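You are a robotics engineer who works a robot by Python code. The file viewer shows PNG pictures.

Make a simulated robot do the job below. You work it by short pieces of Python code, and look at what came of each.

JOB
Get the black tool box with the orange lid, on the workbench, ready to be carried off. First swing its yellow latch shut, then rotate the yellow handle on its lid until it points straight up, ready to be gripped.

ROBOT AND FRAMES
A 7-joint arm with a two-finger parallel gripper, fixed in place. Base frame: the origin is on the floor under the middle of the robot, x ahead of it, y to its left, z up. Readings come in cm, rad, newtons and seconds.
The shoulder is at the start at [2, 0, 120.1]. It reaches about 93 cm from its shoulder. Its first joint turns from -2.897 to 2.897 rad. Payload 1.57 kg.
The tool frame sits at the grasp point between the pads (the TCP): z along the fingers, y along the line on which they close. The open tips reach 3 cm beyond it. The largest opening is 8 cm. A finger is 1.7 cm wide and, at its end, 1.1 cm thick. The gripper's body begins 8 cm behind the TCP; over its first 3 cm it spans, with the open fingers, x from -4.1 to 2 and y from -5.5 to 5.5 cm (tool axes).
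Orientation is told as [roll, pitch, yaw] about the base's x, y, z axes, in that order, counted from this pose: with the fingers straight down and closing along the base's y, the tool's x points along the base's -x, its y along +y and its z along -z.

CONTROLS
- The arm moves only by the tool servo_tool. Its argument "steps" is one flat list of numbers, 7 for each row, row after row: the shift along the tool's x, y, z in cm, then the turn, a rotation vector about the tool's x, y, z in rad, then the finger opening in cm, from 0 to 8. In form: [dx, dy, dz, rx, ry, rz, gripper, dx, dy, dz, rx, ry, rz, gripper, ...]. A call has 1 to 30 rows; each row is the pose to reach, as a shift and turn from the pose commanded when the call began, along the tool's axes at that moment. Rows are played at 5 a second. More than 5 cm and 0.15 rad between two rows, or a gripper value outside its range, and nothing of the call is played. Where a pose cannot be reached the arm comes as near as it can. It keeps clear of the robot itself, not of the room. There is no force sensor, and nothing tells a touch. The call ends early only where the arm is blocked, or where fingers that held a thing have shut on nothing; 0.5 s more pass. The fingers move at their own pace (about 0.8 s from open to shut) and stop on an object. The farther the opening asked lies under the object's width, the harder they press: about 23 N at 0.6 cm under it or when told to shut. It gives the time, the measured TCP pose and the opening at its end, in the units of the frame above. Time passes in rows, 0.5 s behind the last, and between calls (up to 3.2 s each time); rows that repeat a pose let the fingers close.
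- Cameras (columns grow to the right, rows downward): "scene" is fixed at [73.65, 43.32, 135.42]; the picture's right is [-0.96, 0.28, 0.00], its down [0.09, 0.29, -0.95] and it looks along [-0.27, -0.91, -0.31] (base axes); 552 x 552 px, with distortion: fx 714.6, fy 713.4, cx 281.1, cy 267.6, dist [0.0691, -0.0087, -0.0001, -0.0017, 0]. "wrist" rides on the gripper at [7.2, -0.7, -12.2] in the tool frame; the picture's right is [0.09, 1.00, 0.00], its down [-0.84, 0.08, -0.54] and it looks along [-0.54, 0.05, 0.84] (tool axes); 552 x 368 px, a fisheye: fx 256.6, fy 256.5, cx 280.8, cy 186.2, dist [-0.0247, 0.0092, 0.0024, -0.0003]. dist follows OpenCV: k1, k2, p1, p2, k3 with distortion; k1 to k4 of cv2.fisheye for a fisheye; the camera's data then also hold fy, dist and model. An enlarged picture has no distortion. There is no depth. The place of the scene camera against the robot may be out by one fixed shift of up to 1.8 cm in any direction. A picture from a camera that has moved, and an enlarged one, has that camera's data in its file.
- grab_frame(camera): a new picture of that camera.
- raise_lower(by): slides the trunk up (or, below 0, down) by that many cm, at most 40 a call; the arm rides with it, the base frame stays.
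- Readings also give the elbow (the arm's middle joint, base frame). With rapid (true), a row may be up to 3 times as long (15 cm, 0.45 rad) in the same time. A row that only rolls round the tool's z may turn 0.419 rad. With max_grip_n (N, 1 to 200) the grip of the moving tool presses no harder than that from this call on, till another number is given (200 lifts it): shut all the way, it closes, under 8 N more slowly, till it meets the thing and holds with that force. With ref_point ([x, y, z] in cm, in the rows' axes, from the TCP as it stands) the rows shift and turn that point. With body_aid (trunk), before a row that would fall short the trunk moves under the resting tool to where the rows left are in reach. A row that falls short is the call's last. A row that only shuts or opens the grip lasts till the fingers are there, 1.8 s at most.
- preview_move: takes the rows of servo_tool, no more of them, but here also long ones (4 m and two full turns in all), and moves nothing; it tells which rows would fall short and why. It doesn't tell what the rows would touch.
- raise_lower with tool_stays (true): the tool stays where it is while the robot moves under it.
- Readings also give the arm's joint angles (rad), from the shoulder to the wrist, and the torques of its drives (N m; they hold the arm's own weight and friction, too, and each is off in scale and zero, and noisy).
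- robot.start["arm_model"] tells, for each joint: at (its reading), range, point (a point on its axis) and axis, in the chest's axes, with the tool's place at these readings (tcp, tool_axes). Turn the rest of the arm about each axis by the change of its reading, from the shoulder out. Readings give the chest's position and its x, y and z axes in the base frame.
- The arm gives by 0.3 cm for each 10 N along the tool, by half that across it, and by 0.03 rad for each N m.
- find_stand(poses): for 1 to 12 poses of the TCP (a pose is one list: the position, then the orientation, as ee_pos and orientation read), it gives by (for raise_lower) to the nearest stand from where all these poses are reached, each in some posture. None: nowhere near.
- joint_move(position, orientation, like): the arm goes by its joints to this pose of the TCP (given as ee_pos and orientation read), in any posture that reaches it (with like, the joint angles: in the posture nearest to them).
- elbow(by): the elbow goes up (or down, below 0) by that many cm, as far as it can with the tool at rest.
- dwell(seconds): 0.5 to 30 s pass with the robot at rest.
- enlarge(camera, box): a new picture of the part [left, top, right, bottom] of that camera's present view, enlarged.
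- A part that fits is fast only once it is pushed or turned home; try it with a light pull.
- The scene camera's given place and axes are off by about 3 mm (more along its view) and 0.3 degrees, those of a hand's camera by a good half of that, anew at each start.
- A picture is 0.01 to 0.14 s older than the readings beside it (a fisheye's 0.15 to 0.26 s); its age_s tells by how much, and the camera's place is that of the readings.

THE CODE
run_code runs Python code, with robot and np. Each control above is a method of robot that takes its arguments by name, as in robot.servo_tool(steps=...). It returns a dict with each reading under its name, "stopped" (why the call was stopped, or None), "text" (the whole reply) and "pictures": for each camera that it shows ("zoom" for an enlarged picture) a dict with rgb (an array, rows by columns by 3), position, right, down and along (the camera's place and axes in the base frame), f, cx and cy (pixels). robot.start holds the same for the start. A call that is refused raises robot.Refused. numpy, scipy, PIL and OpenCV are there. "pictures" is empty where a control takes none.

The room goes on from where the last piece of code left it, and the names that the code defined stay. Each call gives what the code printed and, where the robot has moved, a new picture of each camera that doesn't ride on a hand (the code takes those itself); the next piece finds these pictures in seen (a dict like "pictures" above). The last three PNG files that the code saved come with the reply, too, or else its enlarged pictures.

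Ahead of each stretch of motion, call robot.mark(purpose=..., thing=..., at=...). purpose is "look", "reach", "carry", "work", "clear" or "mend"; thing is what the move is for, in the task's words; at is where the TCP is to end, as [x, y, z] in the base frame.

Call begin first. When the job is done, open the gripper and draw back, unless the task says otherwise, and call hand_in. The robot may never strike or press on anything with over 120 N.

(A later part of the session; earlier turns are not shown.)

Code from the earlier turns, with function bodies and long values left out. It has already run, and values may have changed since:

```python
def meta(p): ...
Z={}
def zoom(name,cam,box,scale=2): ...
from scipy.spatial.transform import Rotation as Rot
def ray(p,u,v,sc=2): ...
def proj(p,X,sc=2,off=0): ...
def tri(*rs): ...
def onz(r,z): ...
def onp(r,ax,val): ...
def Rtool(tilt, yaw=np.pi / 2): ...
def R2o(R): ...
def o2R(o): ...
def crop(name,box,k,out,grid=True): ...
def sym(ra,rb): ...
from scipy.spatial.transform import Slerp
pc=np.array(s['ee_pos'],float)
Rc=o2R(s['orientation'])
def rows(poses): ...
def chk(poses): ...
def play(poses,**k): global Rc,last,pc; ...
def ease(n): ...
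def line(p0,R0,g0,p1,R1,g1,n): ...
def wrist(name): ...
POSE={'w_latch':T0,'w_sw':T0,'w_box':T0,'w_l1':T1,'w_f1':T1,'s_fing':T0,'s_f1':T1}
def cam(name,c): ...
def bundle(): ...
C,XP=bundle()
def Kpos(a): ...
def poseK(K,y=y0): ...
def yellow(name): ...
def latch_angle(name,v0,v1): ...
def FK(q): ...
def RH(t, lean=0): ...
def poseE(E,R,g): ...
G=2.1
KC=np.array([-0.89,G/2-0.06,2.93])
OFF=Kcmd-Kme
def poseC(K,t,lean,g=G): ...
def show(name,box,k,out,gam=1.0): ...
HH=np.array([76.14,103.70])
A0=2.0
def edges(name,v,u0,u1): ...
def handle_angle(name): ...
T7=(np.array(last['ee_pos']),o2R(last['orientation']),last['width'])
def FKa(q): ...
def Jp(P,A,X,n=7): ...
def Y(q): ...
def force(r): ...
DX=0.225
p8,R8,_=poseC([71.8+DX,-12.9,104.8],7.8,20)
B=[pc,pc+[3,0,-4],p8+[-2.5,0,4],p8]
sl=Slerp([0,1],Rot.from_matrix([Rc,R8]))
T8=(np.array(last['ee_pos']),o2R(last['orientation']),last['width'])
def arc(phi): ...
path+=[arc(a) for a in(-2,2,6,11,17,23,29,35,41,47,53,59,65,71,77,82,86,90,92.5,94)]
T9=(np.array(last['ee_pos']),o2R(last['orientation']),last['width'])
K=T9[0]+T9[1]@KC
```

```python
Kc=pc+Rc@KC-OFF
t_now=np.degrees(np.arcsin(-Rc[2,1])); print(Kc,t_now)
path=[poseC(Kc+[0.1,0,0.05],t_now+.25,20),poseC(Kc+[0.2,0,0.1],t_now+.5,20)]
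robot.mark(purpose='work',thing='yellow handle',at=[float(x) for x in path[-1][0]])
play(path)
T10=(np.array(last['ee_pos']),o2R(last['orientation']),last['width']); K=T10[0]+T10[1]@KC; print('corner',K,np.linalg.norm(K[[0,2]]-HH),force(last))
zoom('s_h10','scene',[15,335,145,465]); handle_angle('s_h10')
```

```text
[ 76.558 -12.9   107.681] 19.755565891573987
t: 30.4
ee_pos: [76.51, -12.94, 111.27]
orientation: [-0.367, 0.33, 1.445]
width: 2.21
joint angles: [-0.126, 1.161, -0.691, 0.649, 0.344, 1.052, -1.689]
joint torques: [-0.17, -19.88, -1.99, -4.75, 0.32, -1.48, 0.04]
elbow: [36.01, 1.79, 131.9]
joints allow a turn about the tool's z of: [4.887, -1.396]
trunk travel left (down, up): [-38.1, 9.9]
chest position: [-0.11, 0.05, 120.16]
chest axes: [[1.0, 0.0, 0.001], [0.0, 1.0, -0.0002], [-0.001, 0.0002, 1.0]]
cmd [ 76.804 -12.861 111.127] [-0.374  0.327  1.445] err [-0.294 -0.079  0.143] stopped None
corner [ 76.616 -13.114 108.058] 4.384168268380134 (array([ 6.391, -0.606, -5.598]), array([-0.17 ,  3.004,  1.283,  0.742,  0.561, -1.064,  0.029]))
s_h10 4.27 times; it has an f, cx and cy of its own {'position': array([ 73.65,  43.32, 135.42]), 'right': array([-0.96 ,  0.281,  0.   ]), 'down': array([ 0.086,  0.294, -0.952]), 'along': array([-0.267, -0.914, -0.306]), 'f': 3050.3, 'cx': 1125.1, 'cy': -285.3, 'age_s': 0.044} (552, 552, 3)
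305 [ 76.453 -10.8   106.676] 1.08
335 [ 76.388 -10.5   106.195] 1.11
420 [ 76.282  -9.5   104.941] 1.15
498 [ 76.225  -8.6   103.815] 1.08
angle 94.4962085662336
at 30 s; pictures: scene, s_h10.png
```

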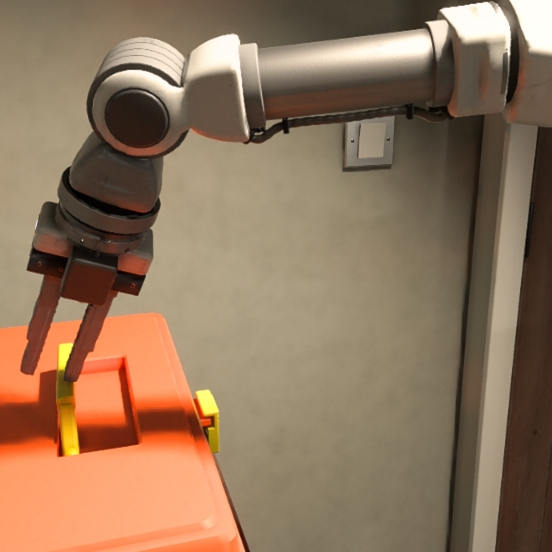

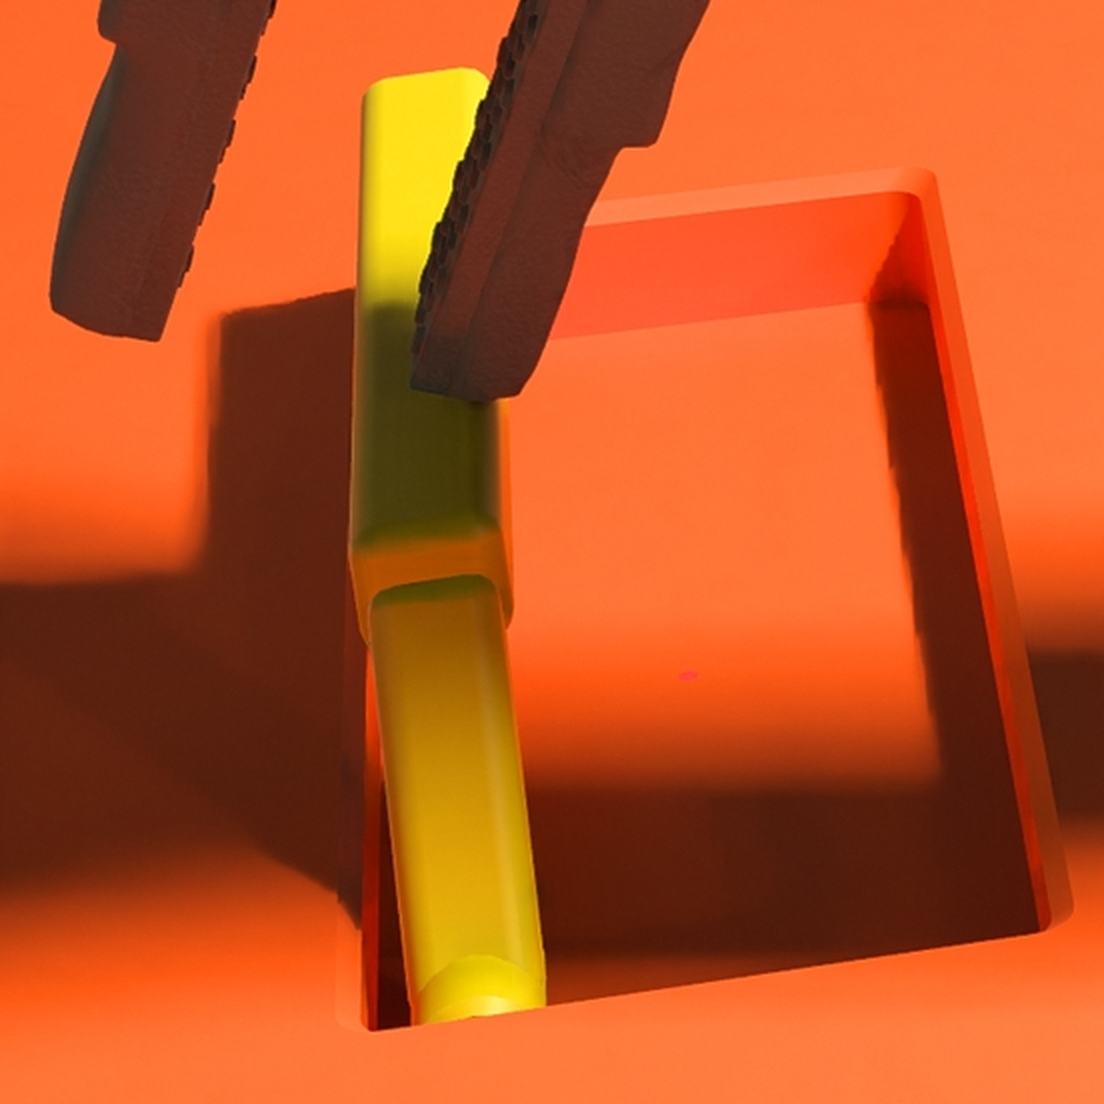

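```python
Kc=pc+Rc@KC-OFF; t_now=np.degrees(np.arcsin(-Rc[2,1]))
path=[poseC(Kc+[dx,0,dz],t_now+dx*2.5+dz*0.4,20) for dx,dz in((0.0,0.12),(0.03,0.26),(0.08,0.42),(0.13,0.62),(0.17,0.95),(0.18,1.5))]
robot.mark(purpose='clear',thing='yellow handle',at=[float(x) for x in path[-1][0]+[-12,0,10.5]])
play(path)
zoom('s_h11','scene',[15,335,145,465]); handle_angle('s_h11')   # raises if the handle is not standing
Rend=RH(24,12); sl=Slerp([0,1],Rot.from_matrix([Rc,Rend]))
offs=[(-0.1,0.7),(-0.6,1.9),(-1.7,3.3),(-3.3,4.8),(-5.3,6.3),(-7.4,7.7),(-9.4,8.9),(-10.9,9.8),(-11.7,10.3),(-12,10.5)]
path=[(pc+[dx,0,dz],sl(-dx/12).as_matrix(),G if dz<4 else 8.0) for dx,dz in offs]
play(path)
zoom('s_h12','scene',[15,335,145,465]); zoom('s_l12','scene',[170,365,262,457]); wrist('w12')
handle_angle('s_h12'); latch_angle('s_l12',345,505)
```

```text
t: 32.0
ee_pos: [76.8, -12.88, 112.66]
orientation: [-0.39, 0.322, 1.44]
width: 2.13
joint angles: [-0.122, 1.141, -0.688, 0.646, 0.342, 1.052, -1.689]
joint torques: [0.23, -23.05, -3.11, -5.28, -0.18, -0.46, -0.04]
elbow: [35.76, 1.82, 132.84]
joints allow a turn about the tool's z of: [4.887, -1.396]
trunk travel left (down, up): [-38.1, 9.9]
chest position: [-0.03, 0.03, 120.16]
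chest axes: [[1.0, 0.0, 0.0001], [0.0, 1.0, 0.0], [-0.0001, 0.0, 1.0]]
cmd [ 76.926 -12.861 112.624] [-0.393  0.324  1.439] err [-0.126 -0.019  0.036] stopped None
s_h11 4.27 times; it has an f, cx and cy of its own {'position': array([ 73.65,  43.32, 135.42]), 'right': array([-0.96 ,  0.281,  0.   ]), 'down': array([ 0.086,  0.294, -0.952]), 'along': array([-0.267, -0.914, -0.306]), 'f': 3050.3, 'cx': 1125.1, 'cy': -285.3, 'age_s': 0.044} (552, 552, 3)
305 [ 76.396 -10.8   106.668] 1.14
335 [ 76.375 -10.5   106.193] 1.15
420 [ 76.299  -9.5   104.944] 1.15
498 [ 76.243  -8.6   103.818] 1.08
angle 93.1343574747481
t: 34.4
ee_pos: [64.86, -12.85, 123.1]
orientation: [-0.425, 0.19, 1.486]
width: 7.97
joint angles: [-0.281, 0.611, -0.693, 1.333, 0.349, 0.871, -1.923]
joint torques: [-0.02, -16.29, -3.05, -5.85, -0.02, -0.63, 0.0]
elbow: [24.54, 4.13, 148.24]
joints allow a turn about the tool's z of: [5.236, -1.571]
trunk travel left (down, up): [-38.1, 9.9]
chest position: [-0.01, 0.12, 120.19]
chest axes: [[1.0, 0.0, 0.0], [0.0, 1.0, 0.0], [0.0, 0.0, 1.0]]
cmd [ 64.926 -12.861 123.124] [-0.427  0.191  1.485] err [-0.066  0.011 -0.024] stopped None
s_h12 4.27 times; it has an f, cx and cy of its own {'position': array([ 73.65,  43.32, 135.42]), 'right': array([-0.96 ,  0.281,  0.   ]), 'down': array([ 0.086,  0.294, -0.952]), 'along': array([-0.267, -0.914, -0.306]), 'f': 3050.3, 'cx': 1125.1, 'cy': -285.3, 'age_s': 0.026} (552, 552, 3)
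s_l12 6.02 times; it has an f, cx and cy of its own {'position': array([ 73.65,  43.32, 135.42]), 'right': array([-0.96 ,  0.281,  0.   ]), 'down': array([ 0.086,  0.294, -0.952]), 'along': array([-0.267, -0.914, -0.306]), 'f': 4300.1, 'cx': 666.0, 'cy': -584.5, 'age_s': 0.026} (552, 552, 3)
305 [ 76.334 -10.8   106.658] 1.26
335 [ 76.355 -10.5   106.189] 1.18
420 [ 76.43   -9.5   104.965] 1.44
498 [ 76.582  -8.6   103.878] 1.79
angle 85.01570714321242
[ 63.396 -15.15  100.718] [ 63.385 -15.15   97.957] lean toward box deg 0.2956179088436727
at 34 s; pictures: scene, s_h12.png, s_l12.png, w12.png
```

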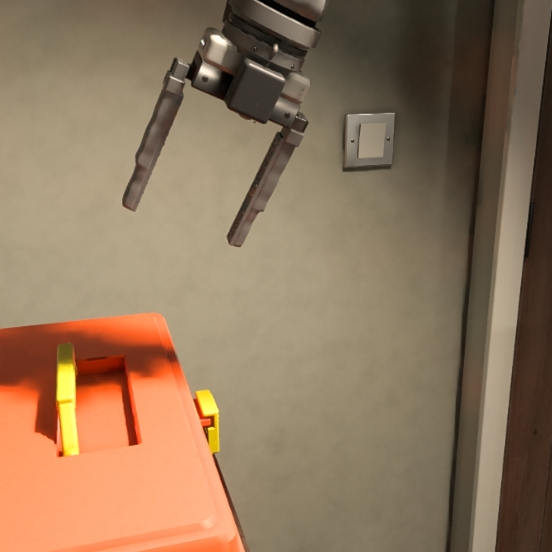

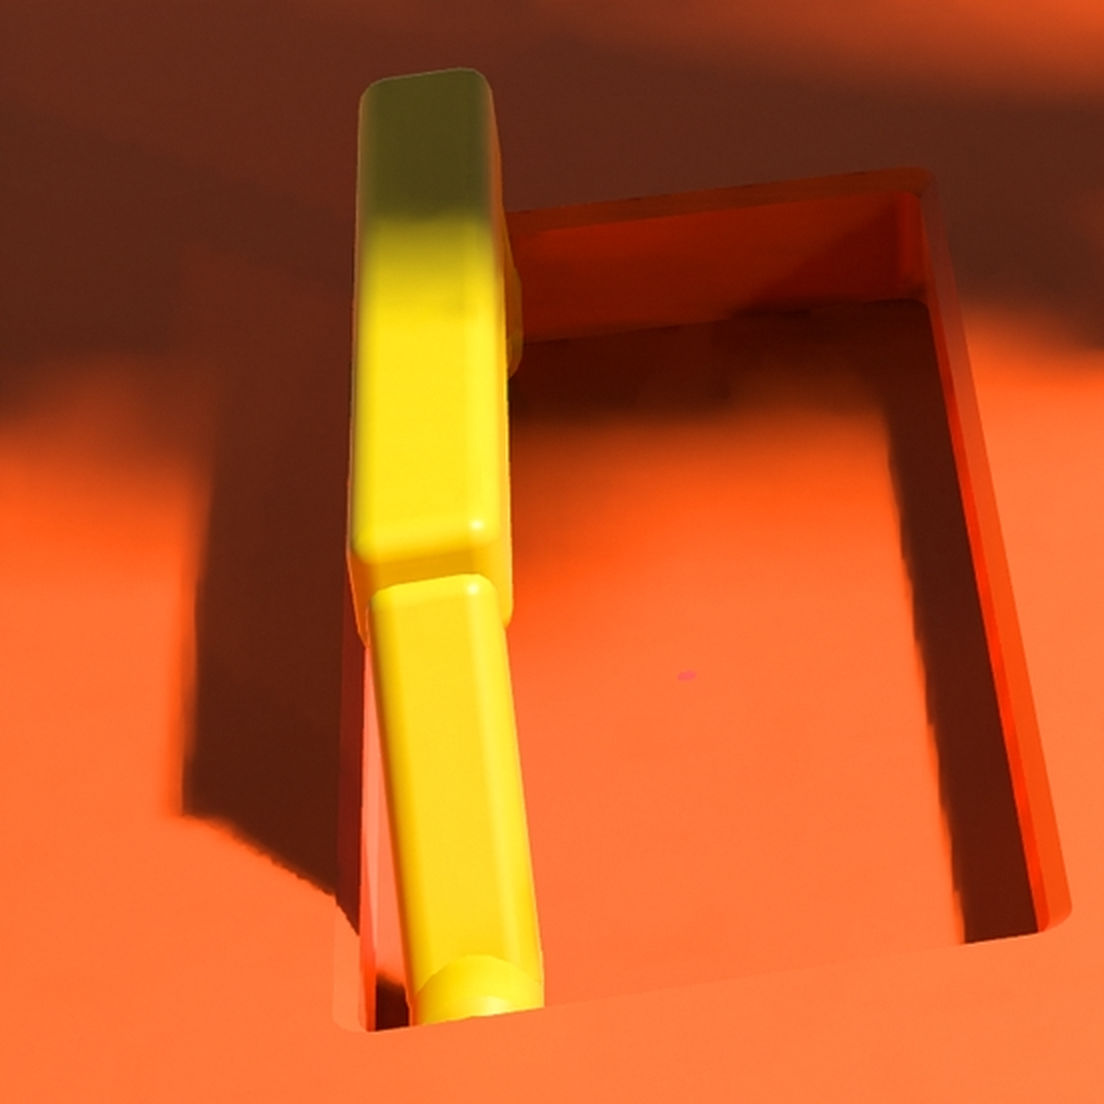

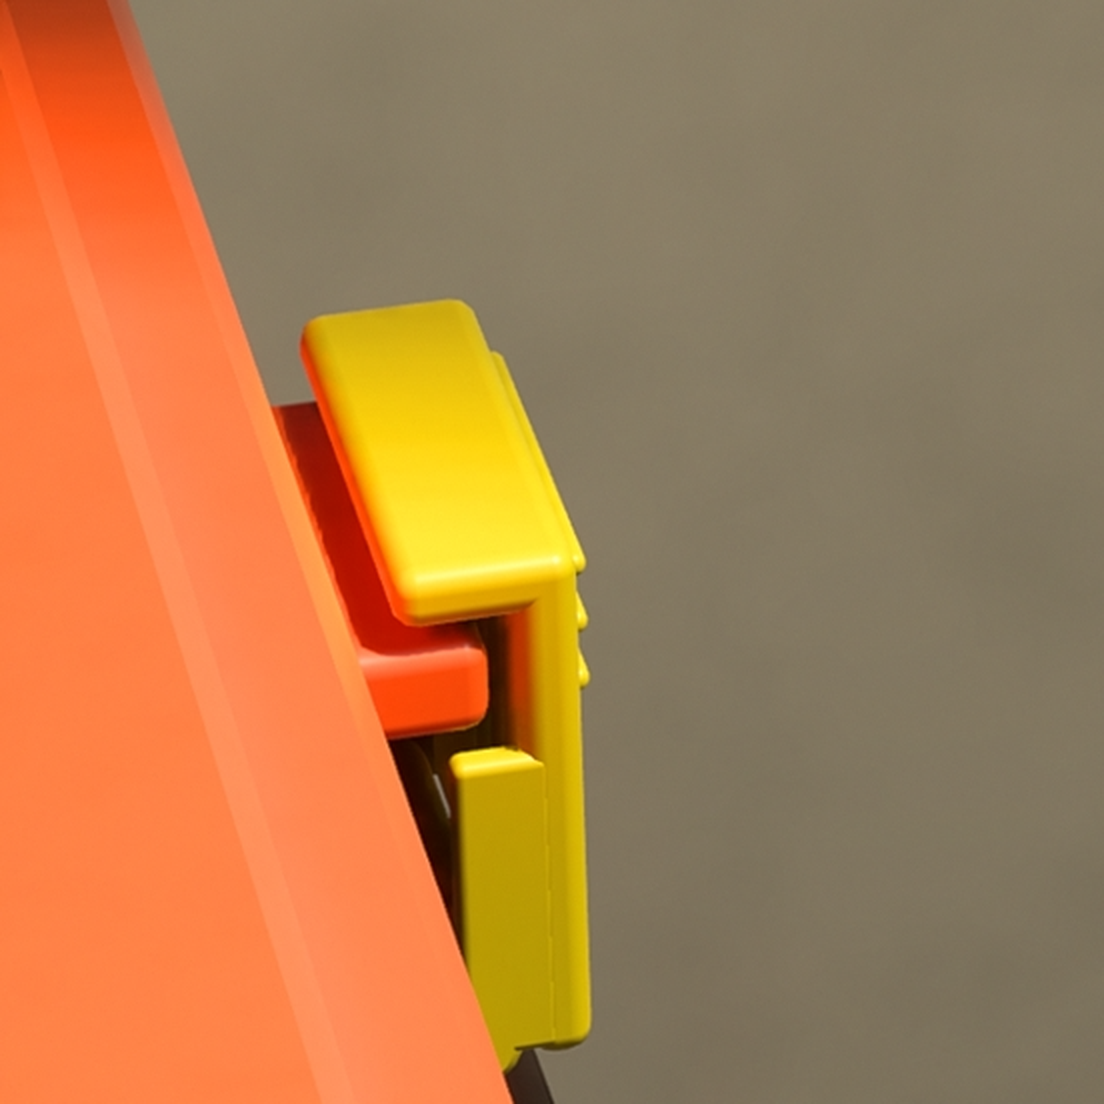

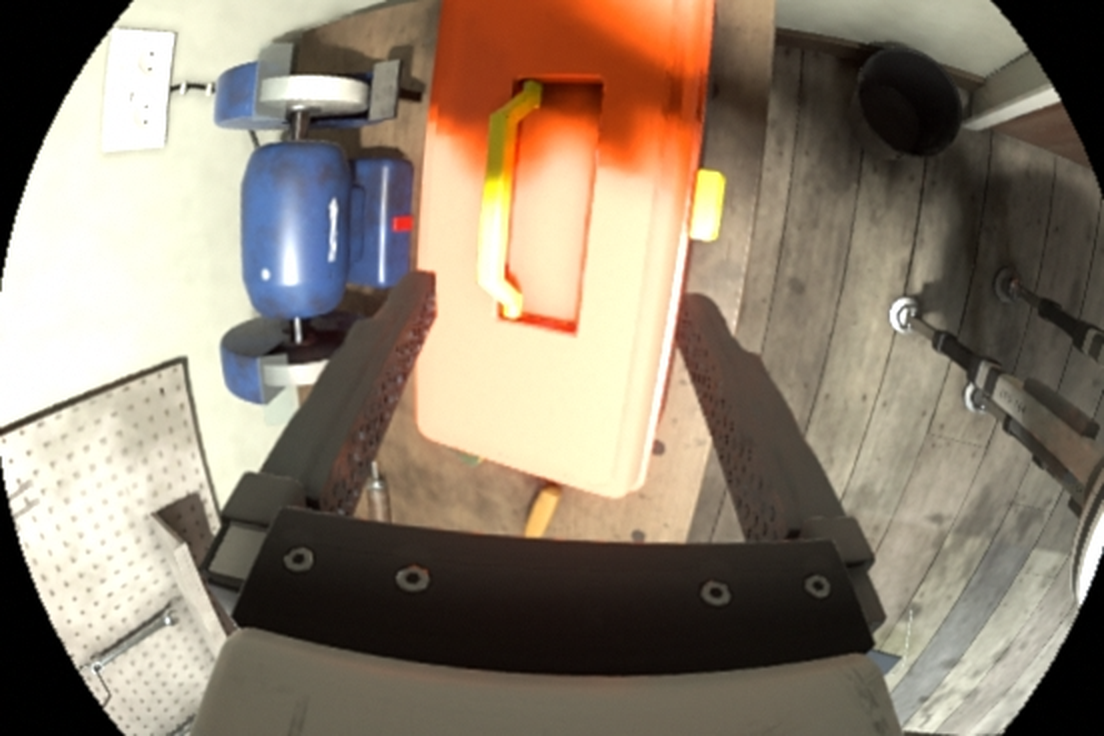

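```python
robot.dwell(seconds=2)
zoom('s_h13','scene',[15,335,145,465])
def edges(name,v,u0,u1,th=0.68):
    a=Z[name]['rgb'].astype(float); q=a[v,u0:u1,1]/np.maximum(a[v,u0:u1,0],1); i=np.where(q>th)[0]; l,r=i.min(),i.max()
    return u0+l-(q[l]-th)/(q[l]-q[l-1]),u0+r+(q[r]-th)/(q[r]-q[r+1])
handle_angle('s_h12'); handle_angle('s_h13')
zoom('s_l13','scene',[170,365,262,457]); latch_angle('s_l13',345,505)
```

```text
s_h13 4.27 times; it has an f, cx and cy of its own {'position': array([ 73.65,  43.32, 135.42]), 'right': array([-0.96 ,  0.281,  0.   ]), 'down': array([ 0.086,  0.294, -0.952]), 'along': array([-0.267, -0.914, -0.306]), 'f': 3050.3, 'cx': 1125.1, 'cy': -285.3, 'age_s': 0.026} (552, 552, 3)
305 [ 76.322 -10.8   106.656] 1.21
335 [ 76.342 -10.5   106.187] 1.13
420 [ 76.28   -9.5   104.941] 1.1
498 [ 76.215  -8.6   103.813] 1.02
angle 92.38019713850076
305 [ 76.322 -10.8   106.656] 1.21
335 [ 76.341 -10.5   106.187] 1.12
420 [ 76.279  -9.5   104.94 ] 1.09
498 [ 76.214  -8.6   103.813] 1.02
angle 92.3974946183101
s_l13 6.02 times; it has an f, cx and cy of its own {'position': array([ 73.65,  43.32, 135.42]), 'right': array([-0.96 ,  0.281,  0.   ]), 'down': array([ 0.086,  0.294, -0.952]), 'along': array([-0.267, -0.914, -0.306]), 'f': 4300.1, 'cx': 666.0, 'cy': -584.5, 'age_s': 0.026} (552, 552, 3)
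[ 63.397 -15.15  100.718] [ 63.385 -15.15   97.957] lean toward box deg 0.30668004182597053
at 36 s; pictures: scene, s_h13.png, s_l13.png
```

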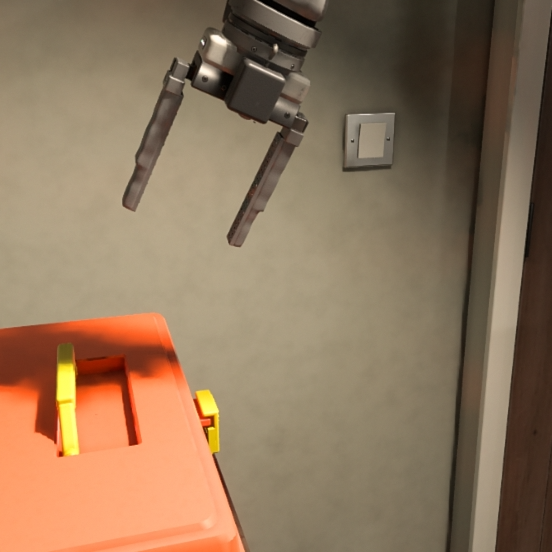

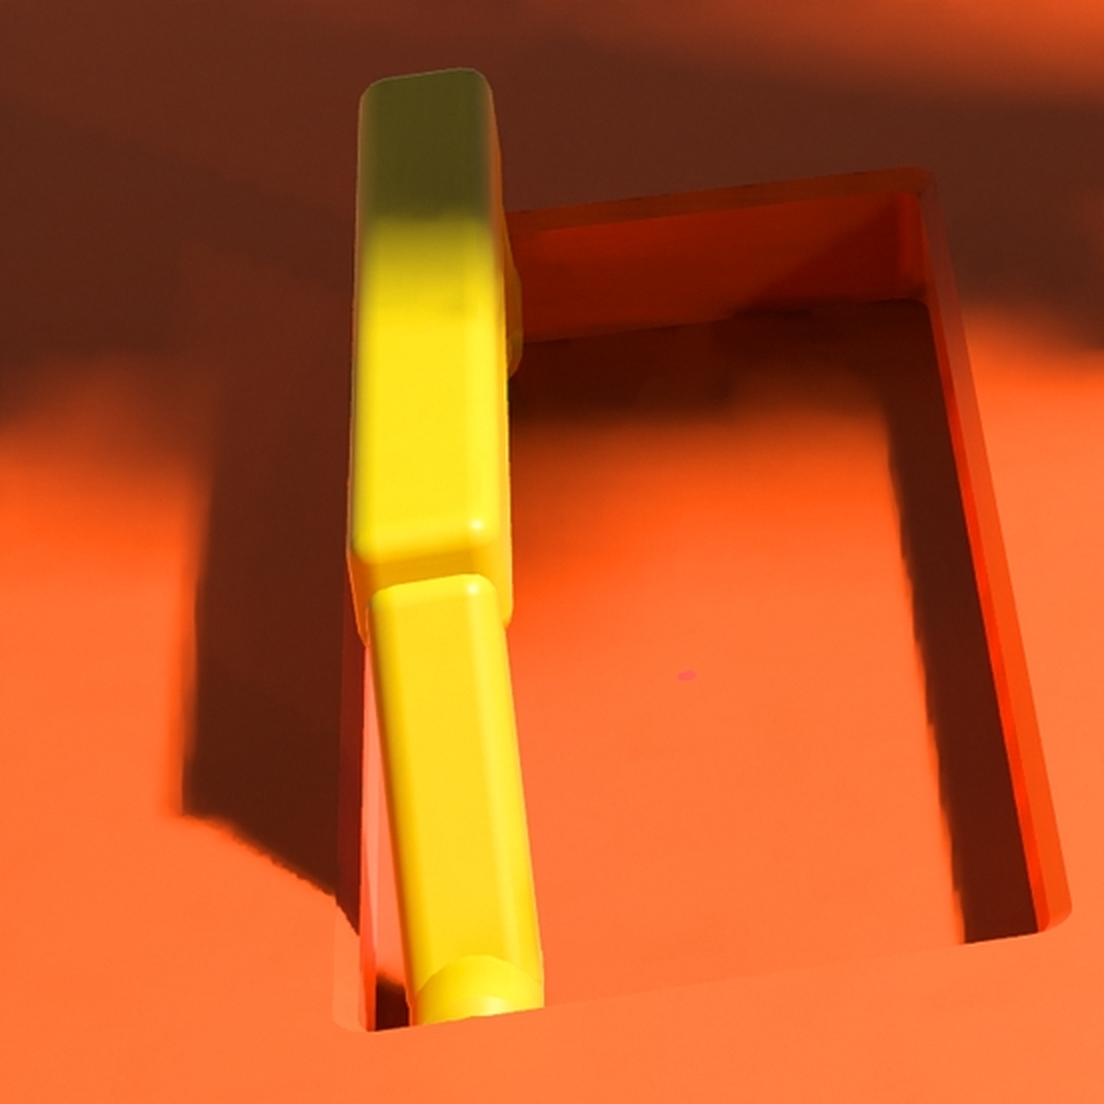

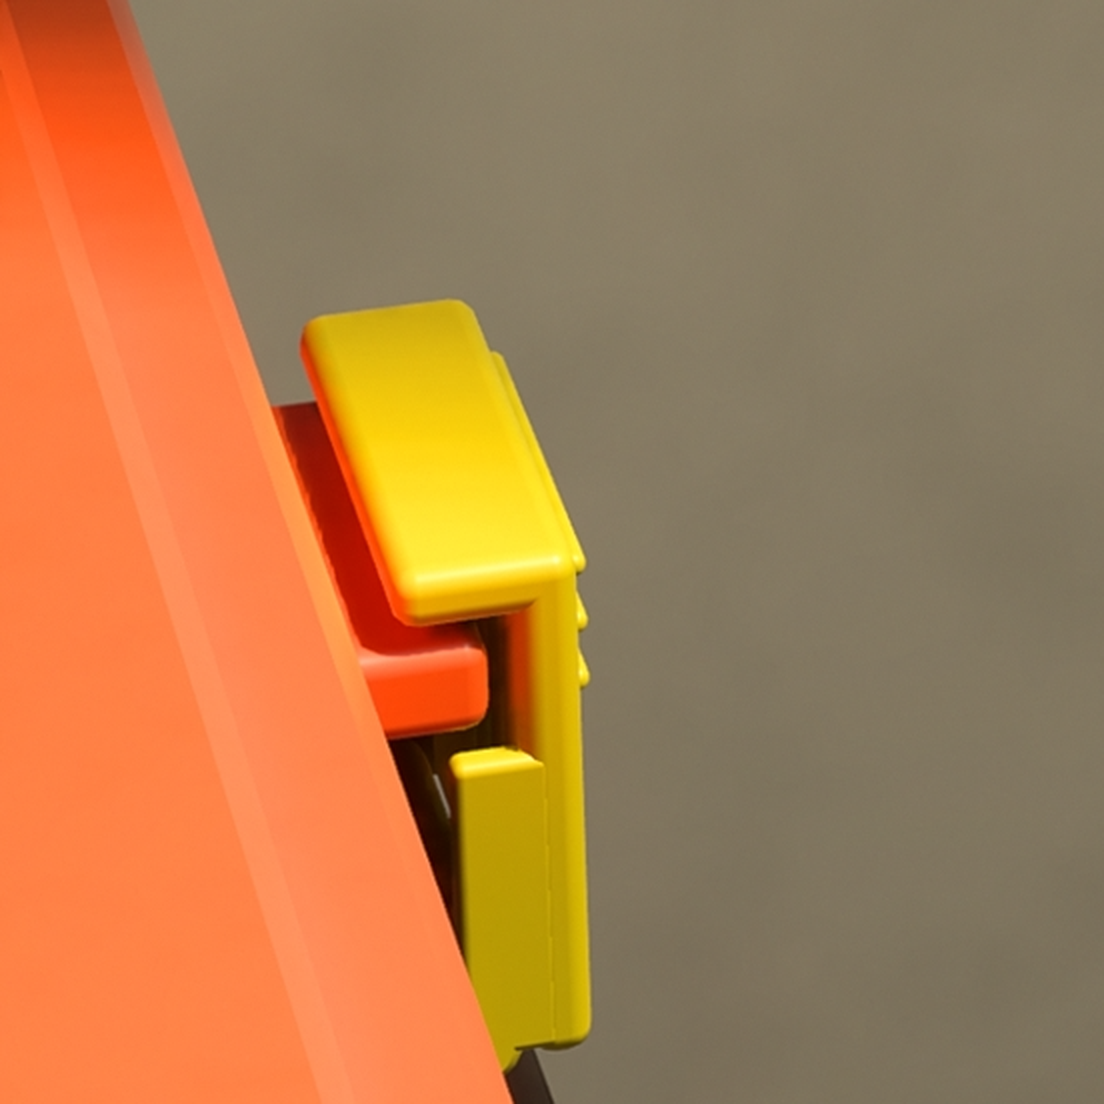

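Request:
hand_in()

```text
Handed in.
```

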